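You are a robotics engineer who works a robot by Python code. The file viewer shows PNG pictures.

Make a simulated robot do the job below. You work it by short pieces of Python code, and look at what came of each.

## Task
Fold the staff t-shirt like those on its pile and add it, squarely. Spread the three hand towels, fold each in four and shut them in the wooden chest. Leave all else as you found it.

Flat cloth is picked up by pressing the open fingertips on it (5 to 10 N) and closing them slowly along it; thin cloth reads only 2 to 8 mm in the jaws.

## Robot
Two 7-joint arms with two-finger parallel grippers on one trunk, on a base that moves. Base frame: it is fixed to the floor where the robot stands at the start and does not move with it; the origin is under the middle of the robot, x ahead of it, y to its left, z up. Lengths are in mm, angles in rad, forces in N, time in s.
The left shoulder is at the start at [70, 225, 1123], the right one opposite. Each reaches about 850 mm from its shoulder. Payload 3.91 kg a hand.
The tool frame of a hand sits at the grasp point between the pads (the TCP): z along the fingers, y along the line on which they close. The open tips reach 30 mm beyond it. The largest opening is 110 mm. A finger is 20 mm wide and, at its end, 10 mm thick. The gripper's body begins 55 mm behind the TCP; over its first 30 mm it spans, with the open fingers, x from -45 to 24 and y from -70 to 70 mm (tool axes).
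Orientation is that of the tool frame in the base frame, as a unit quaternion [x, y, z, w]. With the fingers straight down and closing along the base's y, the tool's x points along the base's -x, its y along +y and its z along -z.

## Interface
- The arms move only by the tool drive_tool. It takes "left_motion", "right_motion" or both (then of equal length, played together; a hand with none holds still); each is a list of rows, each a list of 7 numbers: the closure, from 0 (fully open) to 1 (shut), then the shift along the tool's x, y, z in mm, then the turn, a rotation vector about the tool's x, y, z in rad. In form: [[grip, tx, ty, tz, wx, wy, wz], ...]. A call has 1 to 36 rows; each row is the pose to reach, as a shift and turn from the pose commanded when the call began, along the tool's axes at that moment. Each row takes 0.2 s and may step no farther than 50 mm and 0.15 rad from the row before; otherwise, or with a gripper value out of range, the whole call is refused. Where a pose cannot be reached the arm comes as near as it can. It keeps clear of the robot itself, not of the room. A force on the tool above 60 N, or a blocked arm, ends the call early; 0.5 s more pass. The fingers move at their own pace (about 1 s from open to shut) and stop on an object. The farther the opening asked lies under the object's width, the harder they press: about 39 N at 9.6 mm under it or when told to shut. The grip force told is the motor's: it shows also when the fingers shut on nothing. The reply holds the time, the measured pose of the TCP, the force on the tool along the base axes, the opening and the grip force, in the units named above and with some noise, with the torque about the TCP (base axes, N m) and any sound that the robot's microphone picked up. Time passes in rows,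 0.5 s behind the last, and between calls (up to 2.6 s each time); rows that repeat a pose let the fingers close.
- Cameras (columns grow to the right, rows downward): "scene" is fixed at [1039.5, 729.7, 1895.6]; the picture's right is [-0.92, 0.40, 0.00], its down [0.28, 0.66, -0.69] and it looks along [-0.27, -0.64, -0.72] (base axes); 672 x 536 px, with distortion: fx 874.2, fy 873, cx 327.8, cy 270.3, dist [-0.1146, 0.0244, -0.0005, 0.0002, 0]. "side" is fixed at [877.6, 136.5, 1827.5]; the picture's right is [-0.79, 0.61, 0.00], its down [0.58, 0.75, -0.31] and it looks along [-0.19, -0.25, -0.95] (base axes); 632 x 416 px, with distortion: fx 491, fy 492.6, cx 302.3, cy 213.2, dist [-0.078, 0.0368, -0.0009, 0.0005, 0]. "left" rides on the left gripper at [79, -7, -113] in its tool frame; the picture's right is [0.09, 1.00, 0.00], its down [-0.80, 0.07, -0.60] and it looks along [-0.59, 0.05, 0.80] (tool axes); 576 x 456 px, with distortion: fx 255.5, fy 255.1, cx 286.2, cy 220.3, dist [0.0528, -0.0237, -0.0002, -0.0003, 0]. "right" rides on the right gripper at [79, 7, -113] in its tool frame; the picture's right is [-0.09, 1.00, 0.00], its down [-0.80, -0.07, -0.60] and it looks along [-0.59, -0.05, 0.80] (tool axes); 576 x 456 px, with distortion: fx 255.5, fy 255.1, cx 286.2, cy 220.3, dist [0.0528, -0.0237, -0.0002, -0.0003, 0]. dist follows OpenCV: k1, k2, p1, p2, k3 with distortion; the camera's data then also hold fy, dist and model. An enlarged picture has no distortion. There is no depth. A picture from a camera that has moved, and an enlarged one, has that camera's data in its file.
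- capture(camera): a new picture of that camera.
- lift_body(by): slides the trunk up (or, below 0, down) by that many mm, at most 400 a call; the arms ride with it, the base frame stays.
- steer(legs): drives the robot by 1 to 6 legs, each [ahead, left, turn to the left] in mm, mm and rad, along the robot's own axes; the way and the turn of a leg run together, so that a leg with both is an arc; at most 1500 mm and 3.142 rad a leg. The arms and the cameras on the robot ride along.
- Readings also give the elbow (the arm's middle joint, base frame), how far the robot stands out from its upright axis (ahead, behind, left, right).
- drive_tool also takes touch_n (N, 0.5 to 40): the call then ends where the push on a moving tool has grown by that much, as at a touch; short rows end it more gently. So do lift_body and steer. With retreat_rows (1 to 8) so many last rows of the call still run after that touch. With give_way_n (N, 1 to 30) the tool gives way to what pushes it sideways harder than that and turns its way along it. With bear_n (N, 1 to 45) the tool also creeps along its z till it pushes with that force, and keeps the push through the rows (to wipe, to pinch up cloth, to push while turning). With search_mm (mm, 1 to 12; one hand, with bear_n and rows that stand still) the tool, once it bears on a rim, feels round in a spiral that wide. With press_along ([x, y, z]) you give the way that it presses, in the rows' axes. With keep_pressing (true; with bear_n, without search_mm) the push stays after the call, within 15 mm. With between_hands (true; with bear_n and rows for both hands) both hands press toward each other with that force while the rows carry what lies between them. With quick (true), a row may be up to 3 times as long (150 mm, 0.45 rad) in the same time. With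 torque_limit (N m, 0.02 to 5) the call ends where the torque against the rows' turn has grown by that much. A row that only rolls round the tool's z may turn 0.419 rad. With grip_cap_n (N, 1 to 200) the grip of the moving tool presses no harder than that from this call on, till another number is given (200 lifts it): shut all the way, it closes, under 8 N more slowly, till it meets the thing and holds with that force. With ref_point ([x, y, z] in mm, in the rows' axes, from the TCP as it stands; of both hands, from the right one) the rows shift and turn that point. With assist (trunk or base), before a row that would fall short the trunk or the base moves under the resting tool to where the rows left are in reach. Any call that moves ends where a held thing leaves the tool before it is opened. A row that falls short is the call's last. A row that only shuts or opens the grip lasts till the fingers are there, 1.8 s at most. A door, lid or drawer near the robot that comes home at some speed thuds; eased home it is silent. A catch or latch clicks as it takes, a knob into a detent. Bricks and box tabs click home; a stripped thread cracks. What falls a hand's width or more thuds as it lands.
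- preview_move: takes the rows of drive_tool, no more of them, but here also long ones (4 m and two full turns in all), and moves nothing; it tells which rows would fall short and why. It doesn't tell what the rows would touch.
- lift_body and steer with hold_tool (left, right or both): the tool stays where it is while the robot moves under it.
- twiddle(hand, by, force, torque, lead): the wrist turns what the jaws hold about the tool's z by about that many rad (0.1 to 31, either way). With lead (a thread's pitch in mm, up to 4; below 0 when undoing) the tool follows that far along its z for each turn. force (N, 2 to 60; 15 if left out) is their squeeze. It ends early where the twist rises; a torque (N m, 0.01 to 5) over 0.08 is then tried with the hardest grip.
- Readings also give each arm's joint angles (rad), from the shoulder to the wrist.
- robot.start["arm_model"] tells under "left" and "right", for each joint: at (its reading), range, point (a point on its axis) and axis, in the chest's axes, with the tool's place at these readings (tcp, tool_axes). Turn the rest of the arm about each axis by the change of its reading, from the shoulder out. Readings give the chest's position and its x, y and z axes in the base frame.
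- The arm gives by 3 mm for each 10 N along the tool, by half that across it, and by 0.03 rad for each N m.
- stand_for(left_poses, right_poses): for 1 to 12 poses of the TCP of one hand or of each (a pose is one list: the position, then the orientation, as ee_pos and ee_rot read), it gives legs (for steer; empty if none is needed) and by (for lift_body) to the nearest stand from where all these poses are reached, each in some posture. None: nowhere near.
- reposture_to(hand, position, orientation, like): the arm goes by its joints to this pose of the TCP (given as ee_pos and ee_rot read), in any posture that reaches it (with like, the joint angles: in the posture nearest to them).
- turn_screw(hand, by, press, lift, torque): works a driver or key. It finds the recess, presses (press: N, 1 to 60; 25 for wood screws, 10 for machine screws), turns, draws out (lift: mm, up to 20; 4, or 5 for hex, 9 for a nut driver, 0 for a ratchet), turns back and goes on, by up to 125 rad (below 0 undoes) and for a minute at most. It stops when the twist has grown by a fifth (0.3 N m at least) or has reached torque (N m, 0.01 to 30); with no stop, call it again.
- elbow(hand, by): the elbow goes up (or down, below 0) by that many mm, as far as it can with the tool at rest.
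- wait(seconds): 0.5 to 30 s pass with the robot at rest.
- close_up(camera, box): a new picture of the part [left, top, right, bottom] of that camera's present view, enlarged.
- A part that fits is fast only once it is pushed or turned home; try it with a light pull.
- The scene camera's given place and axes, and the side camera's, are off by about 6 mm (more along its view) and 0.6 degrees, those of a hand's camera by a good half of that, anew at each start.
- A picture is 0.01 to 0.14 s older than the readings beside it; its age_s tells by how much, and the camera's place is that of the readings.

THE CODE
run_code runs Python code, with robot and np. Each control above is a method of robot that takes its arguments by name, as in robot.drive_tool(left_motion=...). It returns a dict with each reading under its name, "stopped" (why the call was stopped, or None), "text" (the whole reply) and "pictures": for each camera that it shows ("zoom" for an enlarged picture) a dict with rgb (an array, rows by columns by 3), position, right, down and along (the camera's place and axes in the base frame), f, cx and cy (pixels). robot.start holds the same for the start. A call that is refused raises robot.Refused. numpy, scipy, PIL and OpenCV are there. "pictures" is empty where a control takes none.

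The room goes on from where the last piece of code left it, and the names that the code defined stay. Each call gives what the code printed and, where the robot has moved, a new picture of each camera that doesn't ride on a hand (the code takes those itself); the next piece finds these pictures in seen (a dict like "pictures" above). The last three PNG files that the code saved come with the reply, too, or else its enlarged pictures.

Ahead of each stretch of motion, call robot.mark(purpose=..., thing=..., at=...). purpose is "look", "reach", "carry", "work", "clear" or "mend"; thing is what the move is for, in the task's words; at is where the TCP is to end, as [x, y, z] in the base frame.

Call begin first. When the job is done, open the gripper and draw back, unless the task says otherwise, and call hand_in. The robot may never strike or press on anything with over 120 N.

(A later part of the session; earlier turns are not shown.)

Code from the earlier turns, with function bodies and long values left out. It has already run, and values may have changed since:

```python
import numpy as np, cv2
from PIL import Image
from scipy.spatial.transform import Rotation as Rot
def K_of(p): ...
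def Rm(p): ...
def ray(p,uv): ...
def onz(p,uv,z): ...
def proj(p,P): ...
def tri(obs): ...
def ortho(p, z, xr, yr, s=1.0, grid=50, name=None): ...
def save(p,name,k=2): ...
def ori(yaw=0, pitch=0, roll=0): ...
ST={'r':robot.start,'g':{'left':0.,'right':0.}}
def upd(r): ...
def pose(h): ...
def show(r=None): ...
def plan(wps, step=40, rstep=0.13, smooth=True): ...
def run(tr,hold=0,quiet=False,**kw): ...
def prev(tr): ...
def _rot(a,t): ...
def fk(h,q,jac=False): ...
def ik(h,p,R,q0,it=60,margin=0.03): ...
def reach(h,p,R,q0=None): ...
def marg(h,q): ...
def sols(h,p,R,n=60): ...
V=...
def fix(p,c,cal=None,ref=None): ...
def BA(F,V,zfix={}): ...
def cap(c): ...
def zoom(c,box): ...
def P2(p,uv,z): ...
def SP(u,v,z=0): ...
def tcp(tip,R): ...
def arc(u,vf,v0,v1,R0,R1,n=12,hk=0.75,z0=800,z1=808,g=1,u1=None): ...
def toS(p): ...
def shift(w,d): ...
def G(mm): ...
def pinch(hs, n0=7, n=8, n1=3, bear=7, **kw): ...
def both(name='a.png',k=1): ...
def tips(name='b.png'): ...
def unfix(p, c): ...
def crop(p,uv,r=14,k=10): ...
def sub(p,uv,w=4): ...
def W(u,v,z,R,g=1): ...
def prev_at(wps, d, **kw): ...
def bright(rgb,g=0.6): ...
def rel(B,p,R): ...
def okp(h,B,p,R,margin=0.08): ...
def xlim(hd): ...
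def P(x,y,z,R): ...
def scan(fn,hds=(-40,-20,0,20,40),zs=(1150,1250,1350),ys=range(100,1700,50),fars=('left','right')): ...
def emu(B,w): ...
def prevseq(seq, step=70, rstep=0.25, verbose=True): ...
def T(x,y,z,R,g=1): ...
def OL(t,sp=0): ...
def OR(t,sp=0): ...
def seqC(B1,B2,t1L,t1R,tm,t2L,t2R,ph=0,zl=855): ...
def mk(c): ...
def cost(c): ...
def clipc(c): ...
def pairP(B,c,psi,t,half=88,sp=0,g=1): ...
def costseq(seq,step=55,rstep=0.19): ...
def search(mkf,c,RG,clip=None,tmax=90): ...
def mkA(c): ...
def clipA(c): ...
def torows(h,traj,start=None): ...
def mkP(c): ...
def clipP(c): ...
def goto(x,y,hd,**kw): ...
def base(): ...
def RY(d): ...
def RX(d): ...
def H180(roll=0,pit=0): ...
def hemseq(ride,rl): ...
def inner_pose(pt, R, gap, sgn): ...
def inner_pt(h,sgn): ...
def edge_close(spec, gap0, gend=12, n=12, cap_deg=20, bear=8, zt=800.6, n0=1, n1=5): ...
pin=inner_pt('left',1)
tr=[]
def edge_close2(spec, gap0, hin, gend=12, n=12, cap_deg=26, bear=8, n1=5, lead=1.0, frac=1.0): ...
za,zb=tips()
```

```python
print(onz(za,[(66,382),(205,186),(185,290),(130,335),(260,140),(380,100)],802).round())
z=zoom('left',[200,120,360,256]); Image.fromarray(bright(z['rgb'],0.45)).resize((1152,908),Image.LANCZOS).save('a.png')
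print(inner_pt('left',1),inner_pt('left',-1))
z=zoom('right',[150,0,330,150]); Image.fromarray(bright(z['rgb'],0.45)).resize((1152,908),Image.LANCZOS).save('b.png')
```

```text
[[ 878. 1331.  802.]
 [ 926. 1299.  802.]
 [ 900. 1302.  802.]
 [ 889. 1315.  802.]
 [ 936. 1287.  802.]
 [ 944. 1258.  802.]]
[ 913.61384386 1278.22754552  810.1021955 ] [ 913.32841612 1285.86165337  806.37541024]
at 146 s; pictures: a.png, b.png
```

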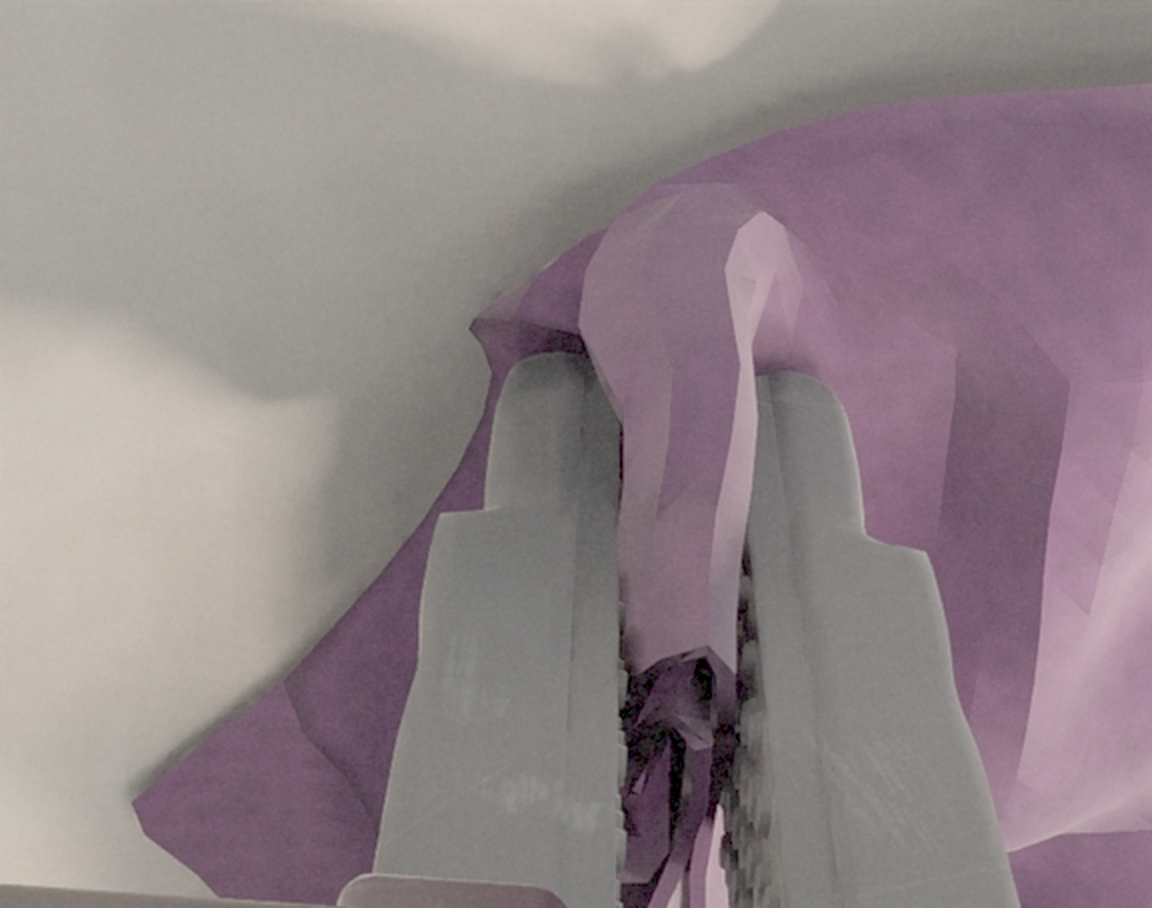

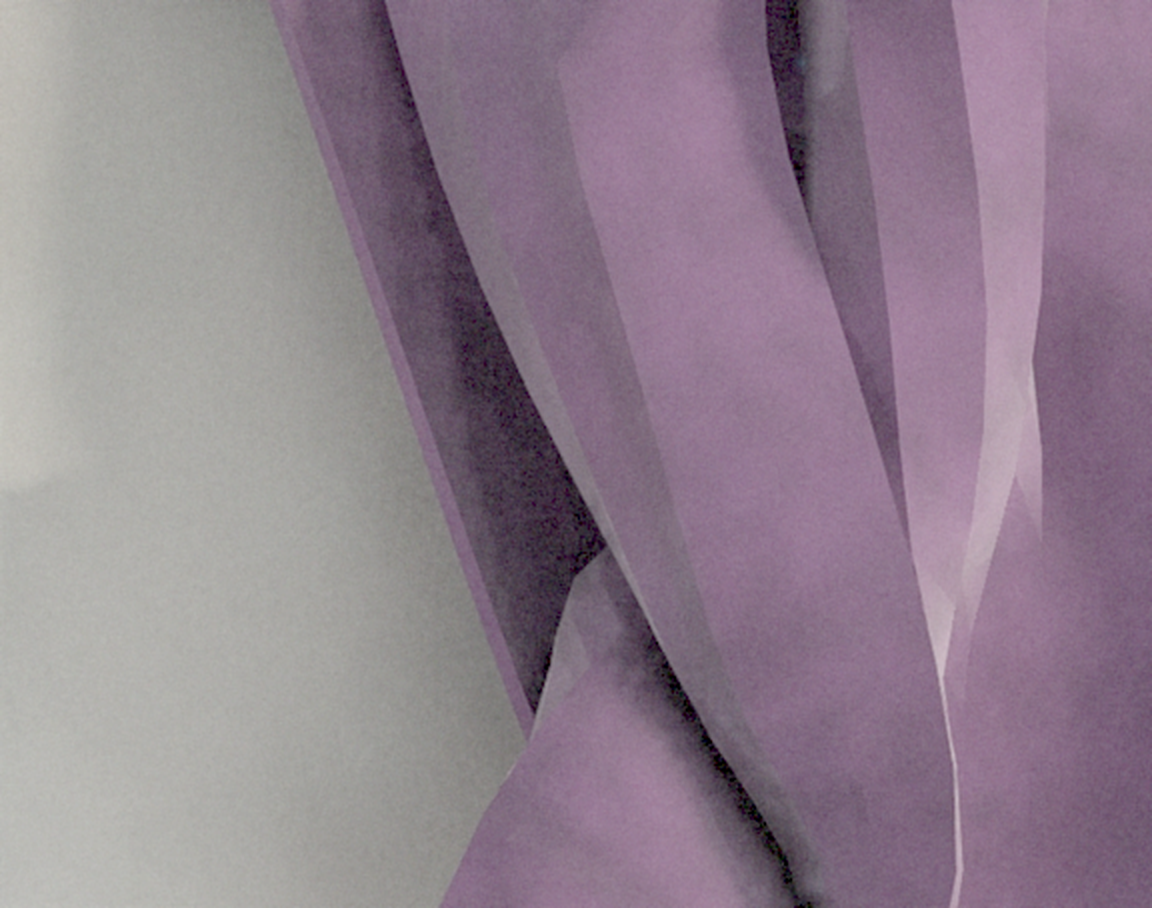

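```python
robot.mark(purpose='carry',thing='staff t-shirt',at=[913,1290,880])
run(plan({'left':[T(913,1278,853,H180(-24,0))],'right':[T(706,1274,853,H180(-19,0))]},step=15))
both(); za,zb=tips()
Image.fromarray(bright(np.hstack([za['rgb'],zb['rgb']]),0.5)).save('b.png')
```

```text
t 147.5 stopped None base [413.5, 1229.4, 0.12] chestz 1316.4
  left [911.9, 1289.3, 878.9] z [ 0.   -0.4  -0.92] y [ 0.02 -0.92  0.4 ] F [0.8, 1.1, -0.8] open 7.1 gf 8.4 q [ 1.33  0.34 -1.85  1.29 -0.85  0.15 -0.71] el [719.0, 1577.0, 1241.0]
  right [706.3, 1282.4, 878.3] z [ 0.   -0.32 -0.95] y [ 0.03 -0.95  0.32] F [2.8, 0.2, -3.7] open 7.1 gf 25.8 q [ 1.49 -0.24 -2.14  1.58 -1.32  0.03  0.35] el [780.0, 1137.0, 1282.0]
  > left joints allow a turn about the tool's z of: [2.793, -4.363]
  > right joints allow a turn about the tool's z of: [2.618, -1.571]
at 148 s; pictures: scene, side, a.png, b.png
```

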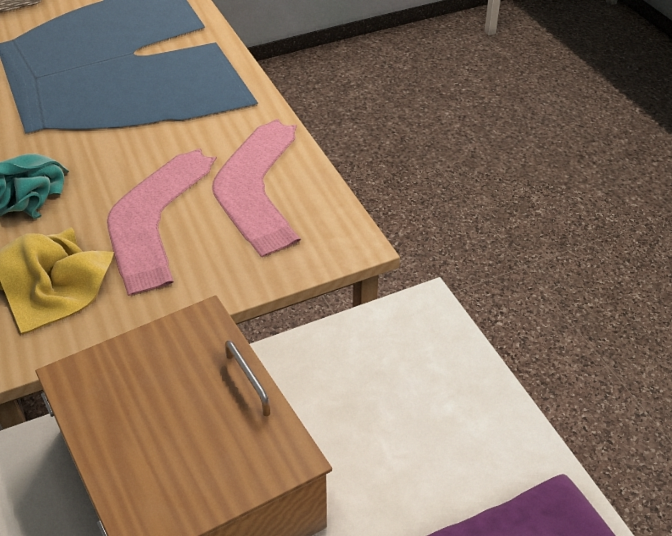

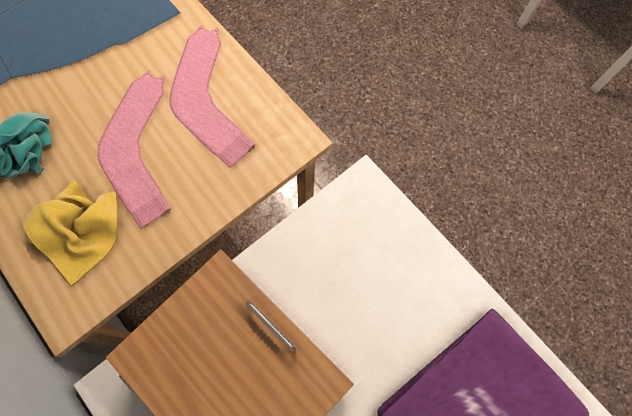

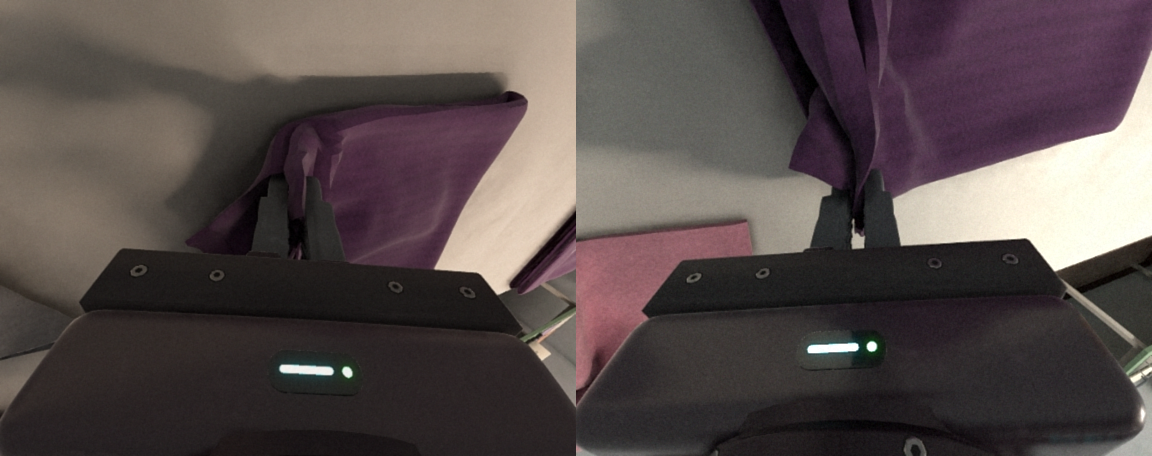

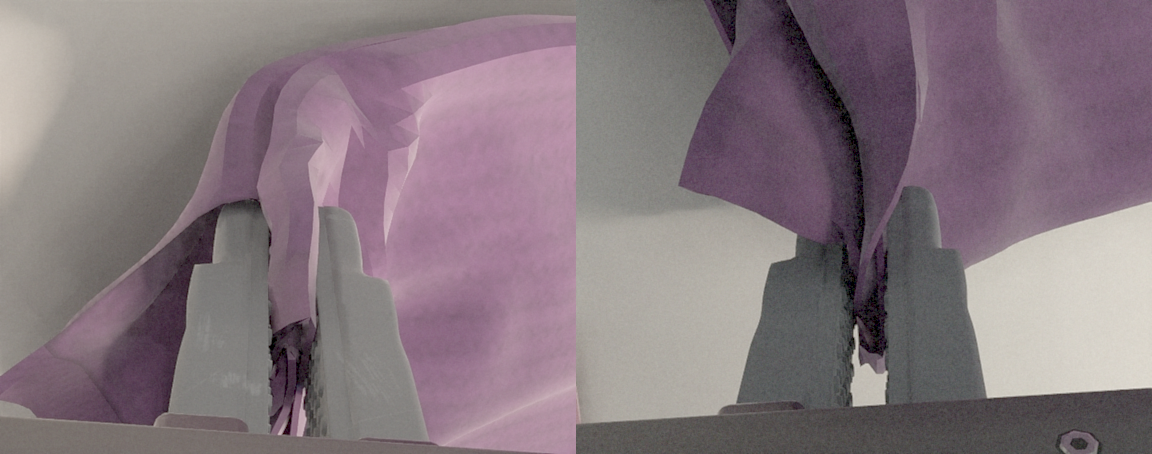

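```python
a=cap('left'); im=bright(a['rgb'],0.5).copy(); im=cv2.resize(im,None,fx=2,fy=2,interpolation=cv2.INTER_CUBIC)
for P_ in [(878,1331,802),(926,1299,802),(900,1302,802),(889,1315,802),(944,1258,802)]:
    uv=proj(a,[P_])[0]*2; cv2.circle(im,(int(uv[0]),int(uv[1])),4,(0,255,0),1)
Image.fromarray(im).save('a.png')
z=zoom('left',[170,100,370,270]); Image.fromarray(bright(z['rgb'],0.45)).resize((1152,908),Image.LANCZOS).save('b.png')
```

```text
at 151 s; pictures: a.png, b.png
```

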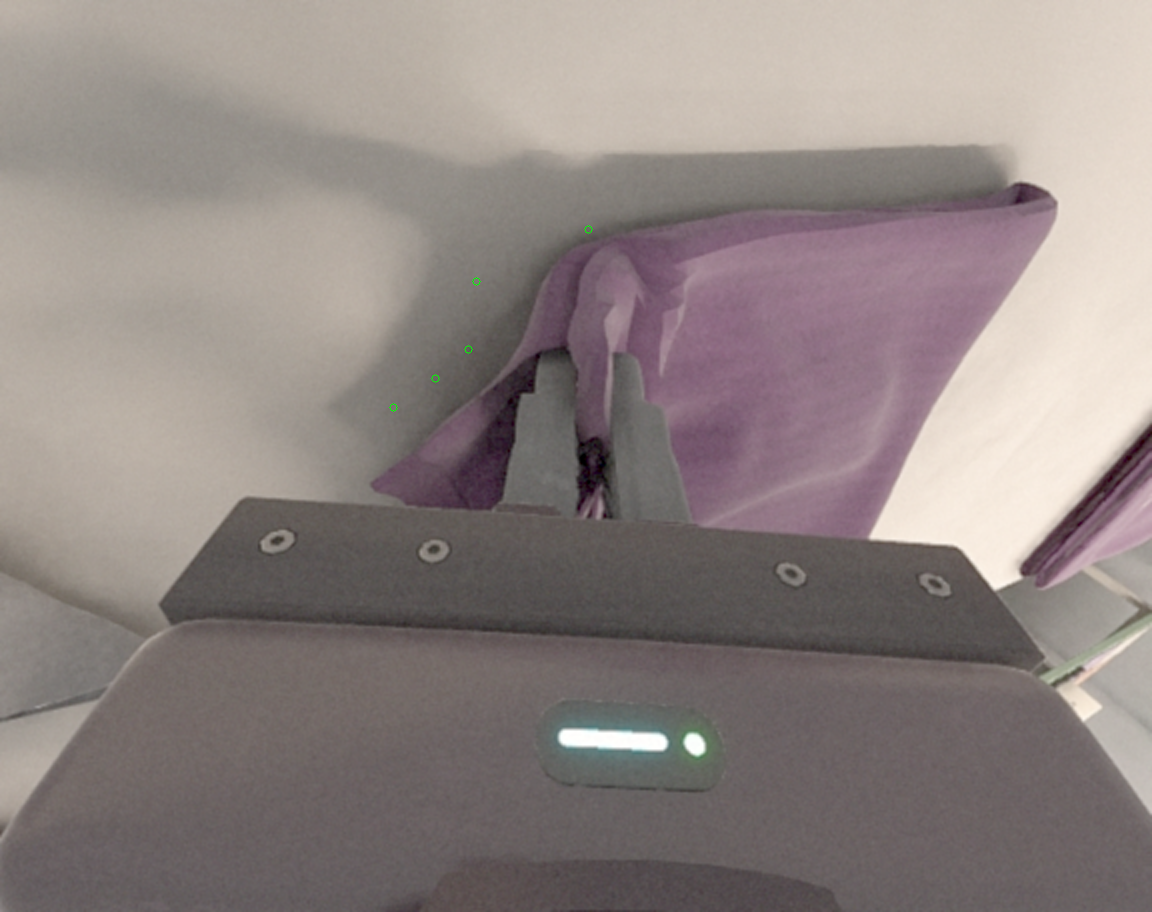

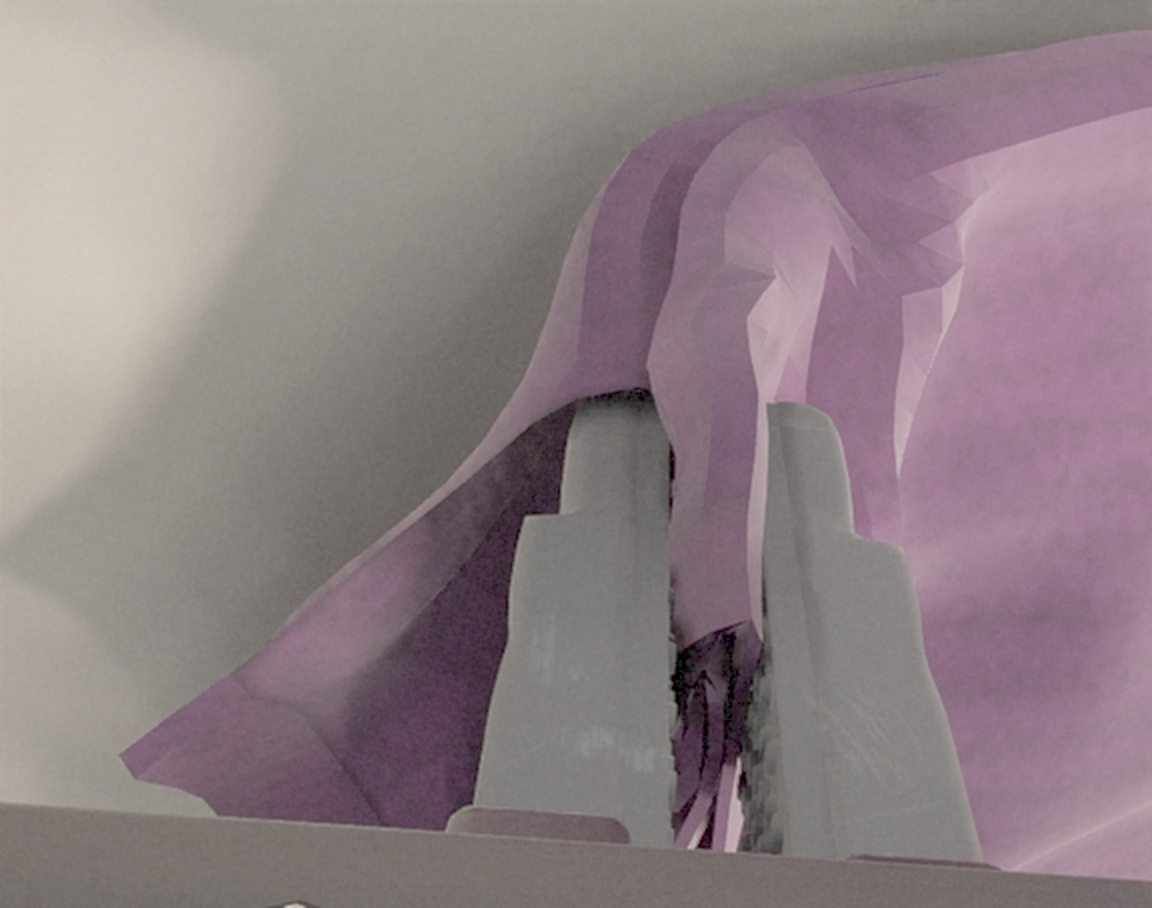

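```python
HALF=103
def pairQ(B,c,psi,roll,half=HALF,g=1,dl=0):
    Z=Rot.from_euler('z',psi,degrees=True); d=Z.apply([np.cos(np.radians(1.2)),np.sin(np.radians(1.2)),0]); c=np.array(c,float)
    return (B,T(*(c+half*d),Z*H180(roll+dl,0),g),T(*(c-half*d),Z*H180(roll,0),g))
B0=base(); print(B0)
def mkQ(c):
    cz=c['cz']; dz=cz-B0[3]; B0u=B0[:3]+(cz,)
    Ba=(c['bx1'],c['by'],c['hd'],cz); Bb=(c['bx2'],c['by'],c['hd'],cz)
    return [pairQ(B0,(810,1255,940),0,-10),pairQ(B0u,(815,1240,1090),15,0),pairQ(Ba,(520,414,1165),91,c['ta']),pairQ(Ba,(495,412,1125),91,c['ta']),pairQ(Ba,(c['xm'],418,1625-c['xm']),91,c['tb']),pairQ(Bb,(c['xm'],418,1625-c['xm']),91,c['tb']),pairQ(Bb,(770,424,865),91,36)]
cQ=search(mkQ,dict(bx1=90,bx2=340,by=420,hd=0,cz=1430,ta=0,tb=10,xm=630),dict(bx1=(20,200),bx2=(280,430),by=(370,470),hd=(-5,8),cz=(1380,1500),ta=(-5,15),tb=(0,25),xm=(590,680)),tmax=120)
```

```text
(411.1300754476992, 1231.9104093045828, 7.0304994338036755, 1316.4)
0 {'bx1': 90, 'bx2': 422, 'by': 453, 'hd': 2, 'cz': 1414, 'ta': 0, 'tb': 10, 'xm': 637}
  wp rows [2, 3, 11, 12, 15, 21, 25] every row is in reach
at 151 s; pictures: scene, side
```

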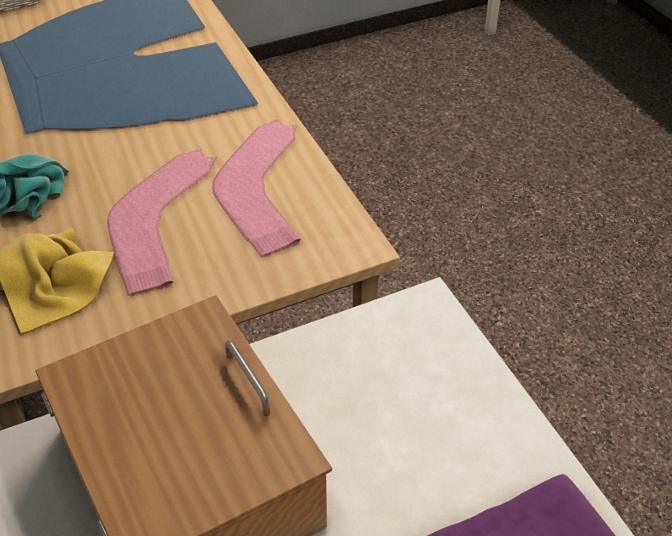

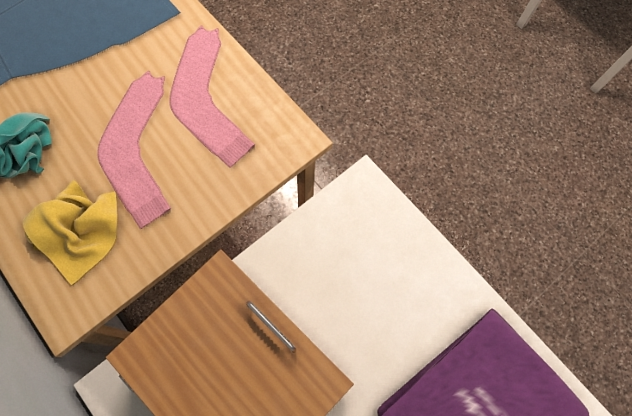

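```python
robot.mark(purpose='carry',thing='staff t-shirt',at=[770,527,890])
_,l1_,r1_=pairQ(None,(810,1260,930),0,-12); _,l2_,r2_=pairQ(None,(812,1240,1000),3,-4)
run(plan({'left':[l1_,l2_],'right':[r1_,r2_]},step=20))
a,b=both(); Image.fromarray(bright(np.hstack([a['rgb'],b['rgb']]))).save('a.png')
```

```text
t 153.1 stopped None base [413.5, 1229.4, 0.12] chestz 1317.8
  left [915.9, 1247.5, 1029.1] z [ 0.   -0.07 -1.  ] y [ 0.09 -0.99  0.07] F [0.5, 0.0, -0.9] open 7.1 gf 8.5 q [ 1.73  0.05 -1.89  1.32 -1.24  0.25 -0.32] el [747.0, 1496.0, 1360.0]
  right [709.4, 1232.3, 1029.3] z [-0.   -0.07 -1.  ] y [ 0.08 -0.99  0.07] F [3.1, -0.4, -3.4] open 7.1 gf 26.2 q [ 1.91  0.22 -1.94  2.21 -1.2   0.13  0.41] el [792.0, 1004.0, 1411.0]
  > left joints allow a turn about the tool's z of: [3.142, -3.316]
  > right joints allow a turn about the tool's z of: [2.618, -3.491]
at 153 s; pictures: scene, side, a.png
```

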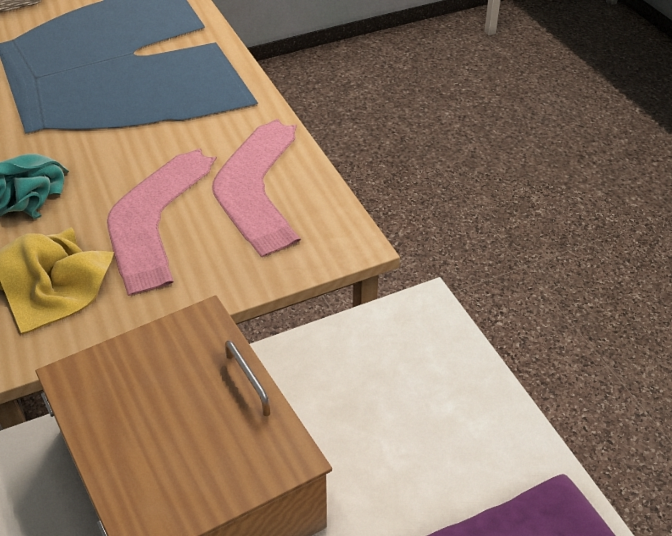

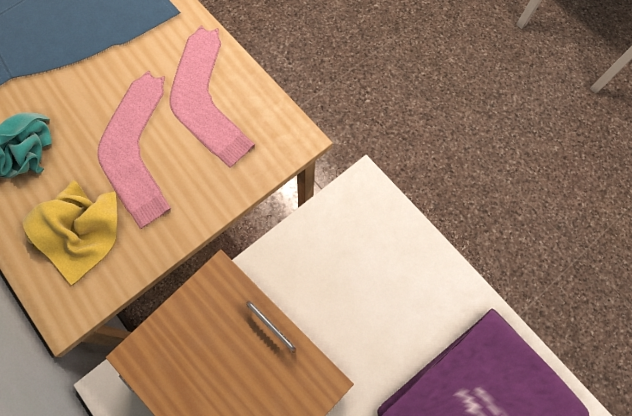

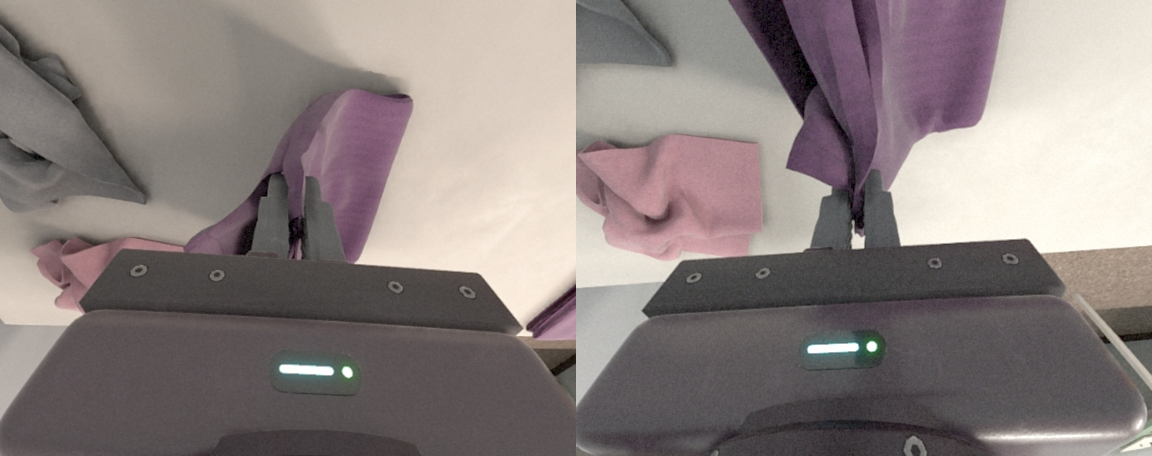

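```python
show(upd(robot.lift_body(by=1414-base()[3])))
Ba=(90,453,2,1414)
def here(B,w): return emu(B,w)
_,l1_,r1_=pairQ(None,(818,1238,1140),22,0); _,l2_,r2_=pairQ(None,(830,1234,1160),58,0); _,l3_,r3_=pairQ(None,(520,414,1165),91,0)
tr=plan({'left':[l1_,l2_,here(Ba,l3_)],'right':[r1_,r2_,here(Ba,r3_)]},step=22,rstep=0.1)
r=prev(tr)
if 'every row' in r['text']:
    run(tr,quiet=True); a,b=both()
    if min(ST['r']['left_opening'],ST['r']['right_opening'])>4:
        goto(*Ba[:3])
        a,b=both()
        z=zoom('side',[380,230,632,416]); save(z,'b.png',2); z=zoom('scene',[400,250,672,536]); save(z,'c.png',2)
```

```text
t 155.5 stopped None base [413.5, 1229.5, 0.12] chestz 1413.5
  left [916.2, 1248.0, 1124.4] z [ 0.   -0.07 -1.  ] y [ 0.09 -0.99  0.07] F [0.5, -1.1, -0.1] open 7.1 gf 8.6 q [ 1.74  0.05 -1.89  1.33 -1.24  0.26 -0.31] el [747.0, 1496.0, 1456.0]
  right [710.3, 1232.5, 1124.7] z [ 0.   -0.06 -1.  ] y [ 0.08 -0.99  0.06] F [2.5, -0.8, -2.9] open 7.1 gf 26.6 q [ 1.91  0.22 -1.94  2.22 -1.2   0.12  0.41] el [792.0, 1002.0, 1507.0]
17 rows: every row is in reach
t 165.2 stopped None base [87.7, 460.1, 0.033] chestz 1412.9
  left [516.6, 523.7, 1195.7] z [-0.  0. -1.] y [ 1.    0.04 -0.  ] F [-1.1, -0.6, -1.6] open 6.8 gf 7.1 q [ 2.05  0.36 -1.95  1.88 -1.24  0.35  1.51] el [406.0, 782.0, 1538.0]
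  right [523.1, 318.0, 1195.5] z [ 0.   -0.01 -1.  ] y [1.   0.04 0.  ] F [0.5, -1.7, -1.8] open 6.8 gf 23.9 q [ 2.2   0.63 -2.16  2.04 -1.18  0.35 -1.83] el [379.0, 80.0, 1553.0]
at 166 s; pictures: scene, side, a.png, b.png, c.png
```

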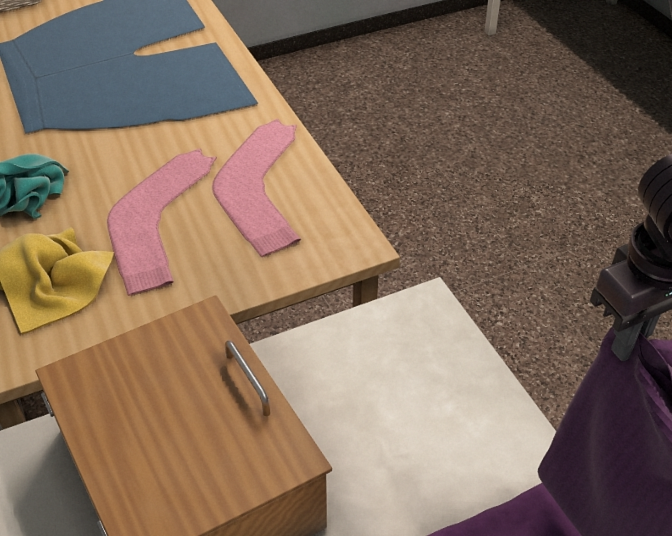

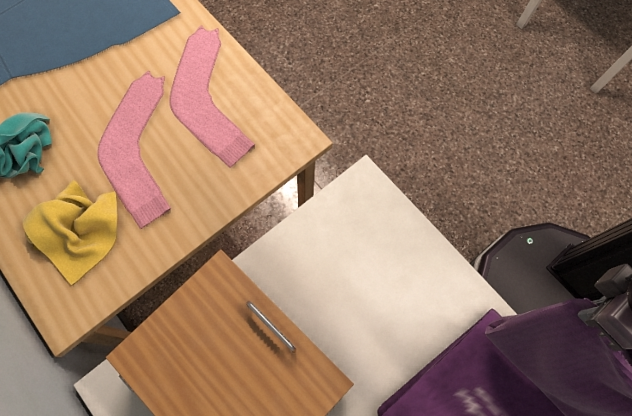

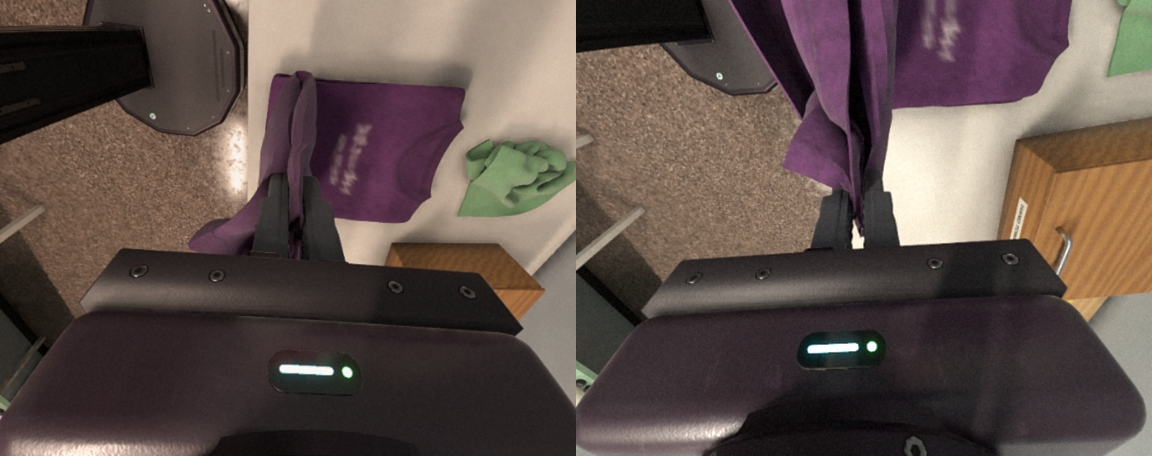

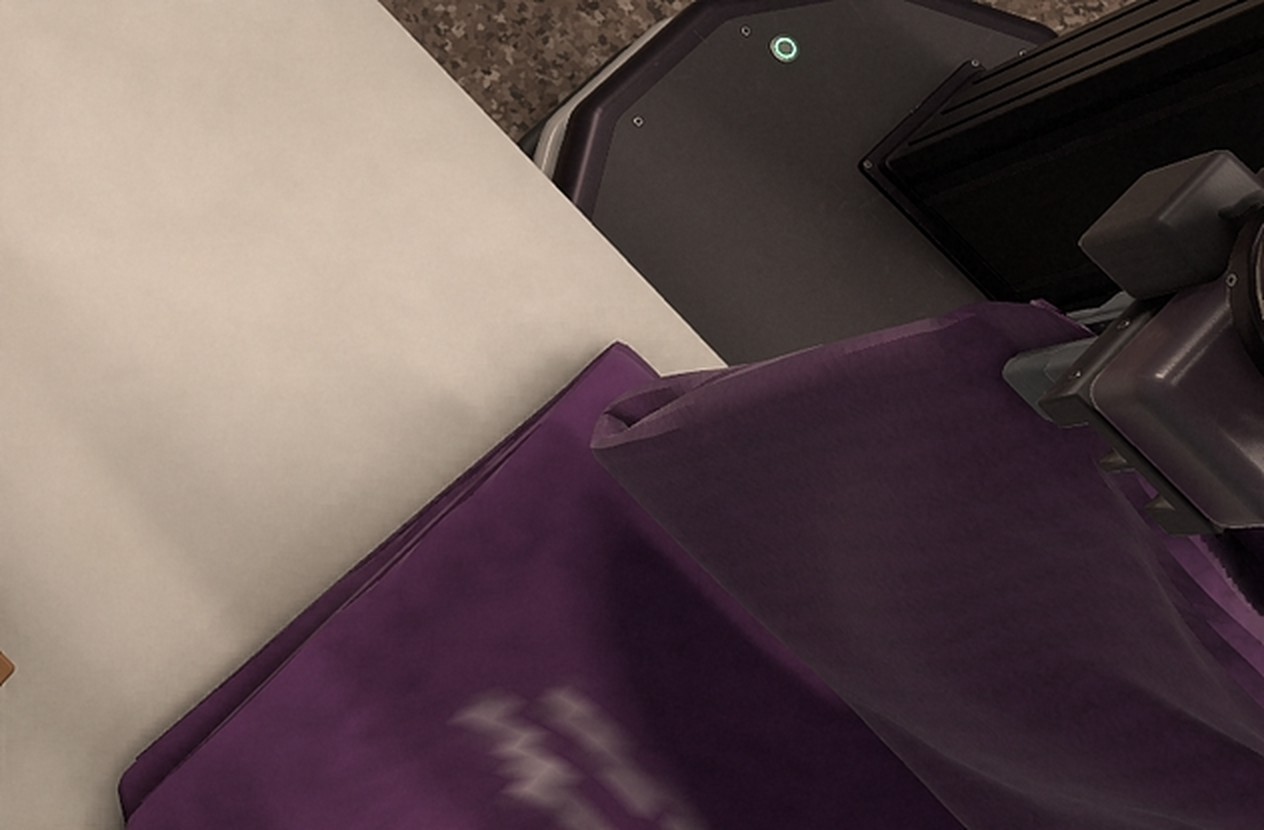

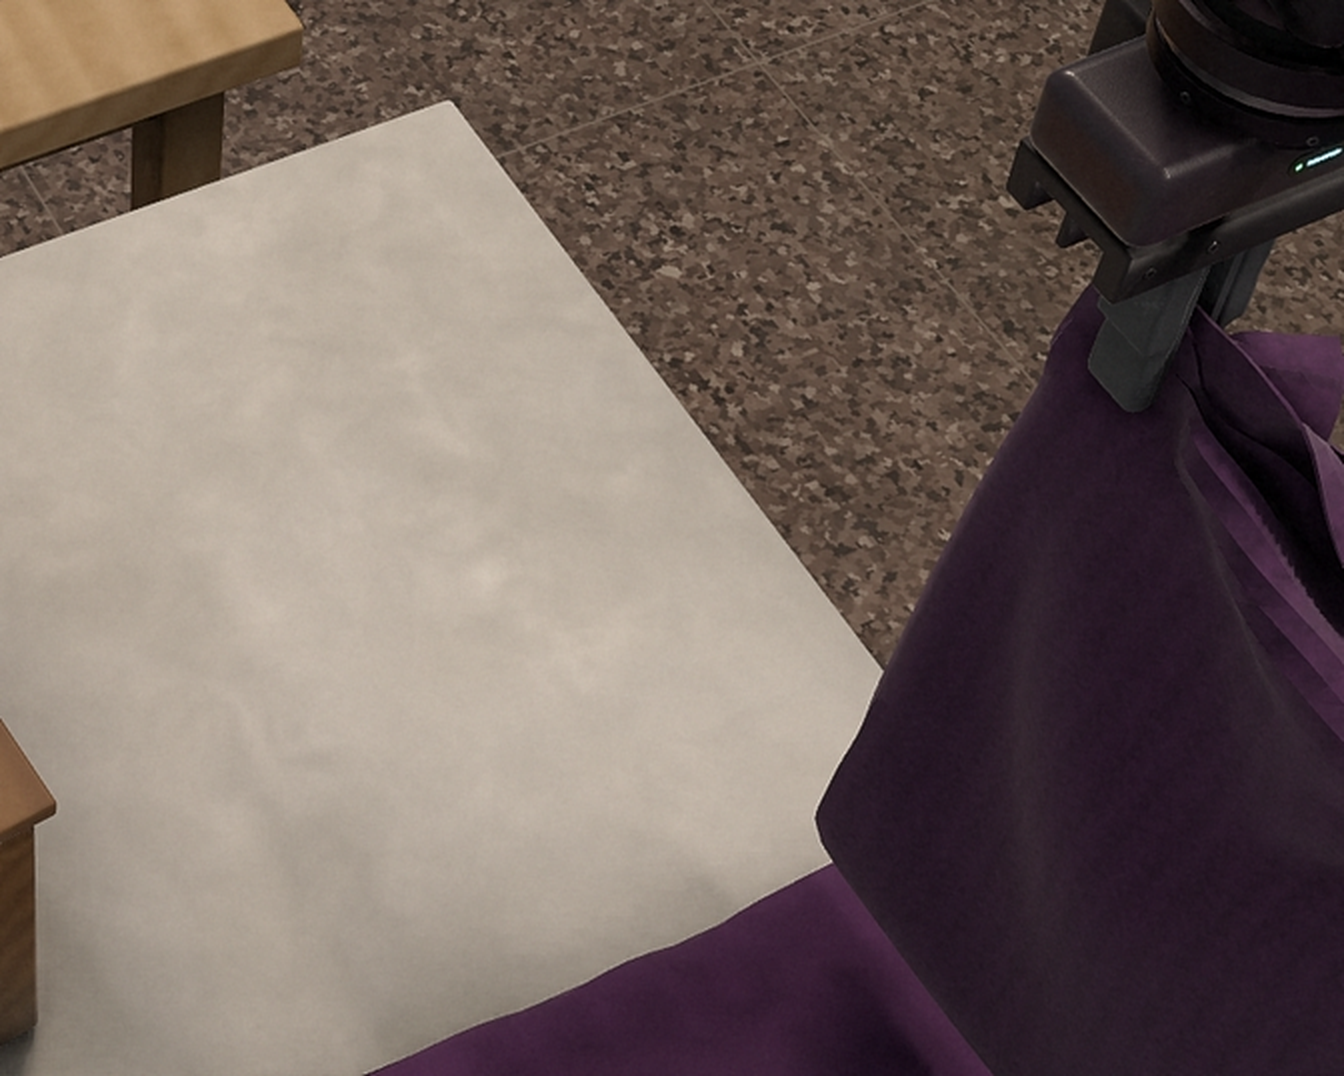

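```python
zs=zoom('side',[380,230,632,416]); zc=zoom('scene',[400,250,672,536])
print('pack lower right',tri([(zs,(596/2,446/2)),(zc,(820/2,830/2))]))
print('pile near right',tri([(zs,(617/2,343/2)),(fix(V['sc'][1],'scene'),(566,475))]))
for z in(865,875): print('pack lower left',onz(a,[(296,72),(312,72)],z).round())
zl=zoom('left',[240,40,500,245])
i1=ortho(zl,828,(440,900),(220,600),1.6,50); i2=ortho(fix(V['l1'][1],'left'),828,(440,900),(220,600),1.6,50)
Image.fromarray(bright(np.hstack([i1,i2]))).save('a.png')
zg=zoom('left',[440,115,576,235]); save(zg,'b.png',2)
```

```text
pack lower right (array([559.1, 292.2, 897.8]), [1.2, 1.2])
pile near right (array([490.9, 277.1, 824.8]), [0.2, 0.2])
pack lower left [[521. 557. 865.]
 [545. 560. 865.]]
pack lower left [[521. 558. 875.]
 [544. 561. 875.]]
at 166 s; pictures: a.png, b.png
```

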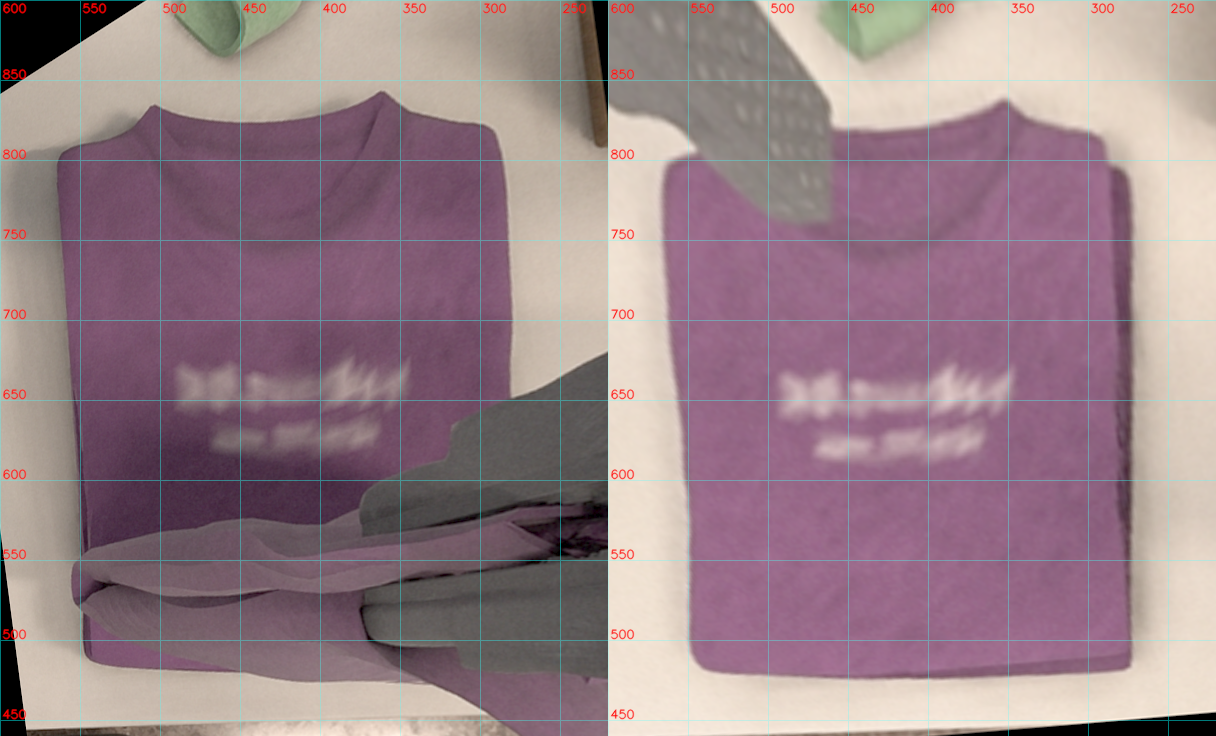

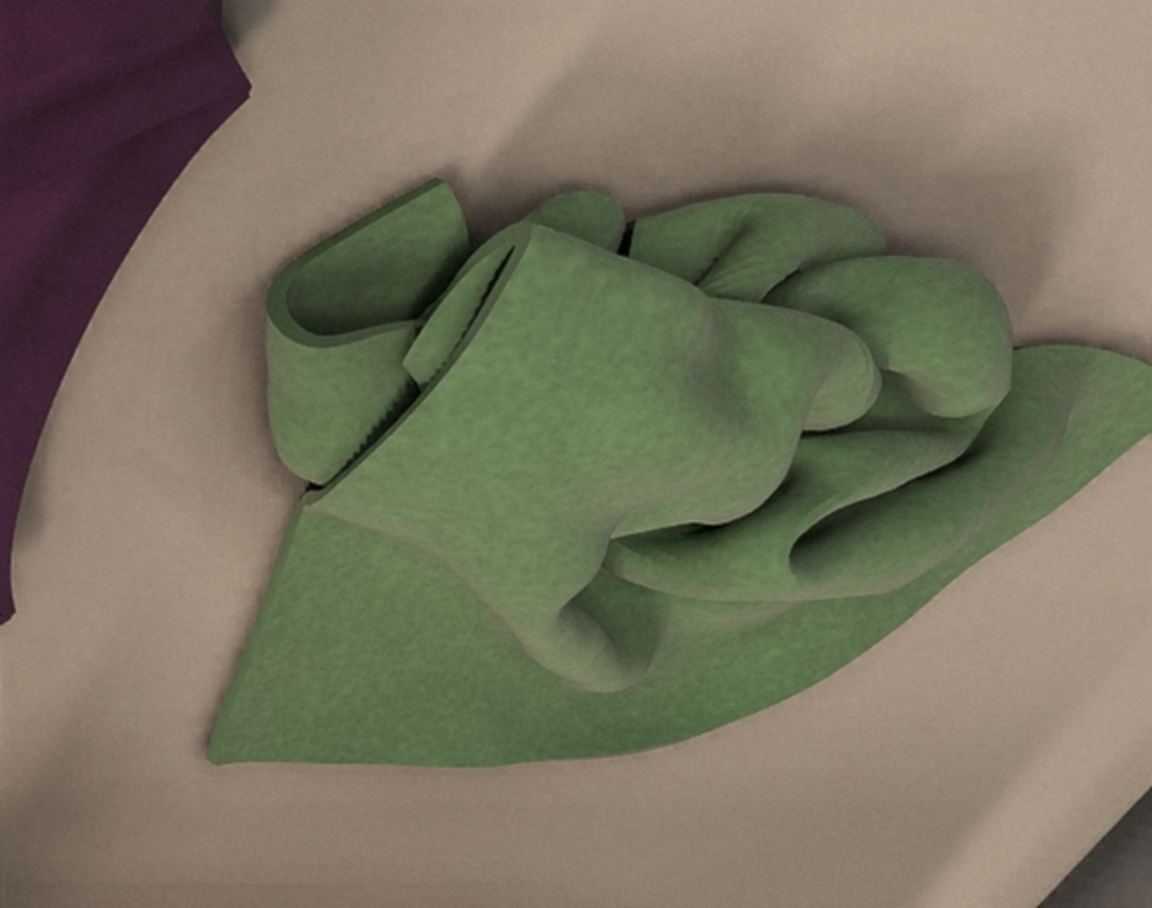

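```python
def Q(c,roll,psi=91,g=1,half=HALF): return pairQ(None,c,psi,roll,half,g)[1:]
def two(L_,**kw): return plan({'left':[w[0] for w in L_],'right':[w[1] for w in L_]},**kw)
for x0,r0_ in((448,20),(455,24),(462,24)):
    LQ=[Q((x0+8,406,1150),r0_-4),Q((x0,406,1098),r0_),Q((520,409,1088),r0_),Q((580,412,1045),16),Q((637,415,992),10)]
    tr=two(LQ,step=[22,18,20,22,22]); r=prev(tr)
    if 'every row' in r['text']: break
if 'every row' in r['text']:
    print(x0); run(tr)
    a,b=both(); z=zoom('side',[380,230,632,416]); save(z,'b.png',2)
    Image.fromarray(bright(ortho(a,838,(400,900),(220,620),1.8,50))).save('c.png')
```

```text
17 rows: every row is in reach
448
t 170.9 stopped None base [87.7, 459.9, 0.033] chestz 1409.2
  left [637.9, 517.1, 1021.8] z [-0.17 -0.   -0.98] y [ 0.98  0.05 -0.17] F [-0.1, 0.0, -0.8] open 6.8 gf 7.0 q [ 1.6  -0.05 -2.24  0.91 -1.13  0.56  1.03] el [450.0, 666.0, 1406.0]
  right [645.7, 311.0, 1021.7] z [-0.18 -0.   -0.98] y [ 0.98  0.05 -0.18] F [1.4, -2.0, -0.7] open 6.5 gf 24.5 q [ 1.64  0.27 -2.23  1.1  -1.13  0.47 -2.3 ] el [459.0, 180.0, 1418.0]
  > left joints allow a turn about the tool's z of: [4.189, -2.269]
  > right joints allow a turn about the tool's z of: [5.585, -0.873]
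at 171 s; pictures: scene, side, a.png, b.png, c.png
```

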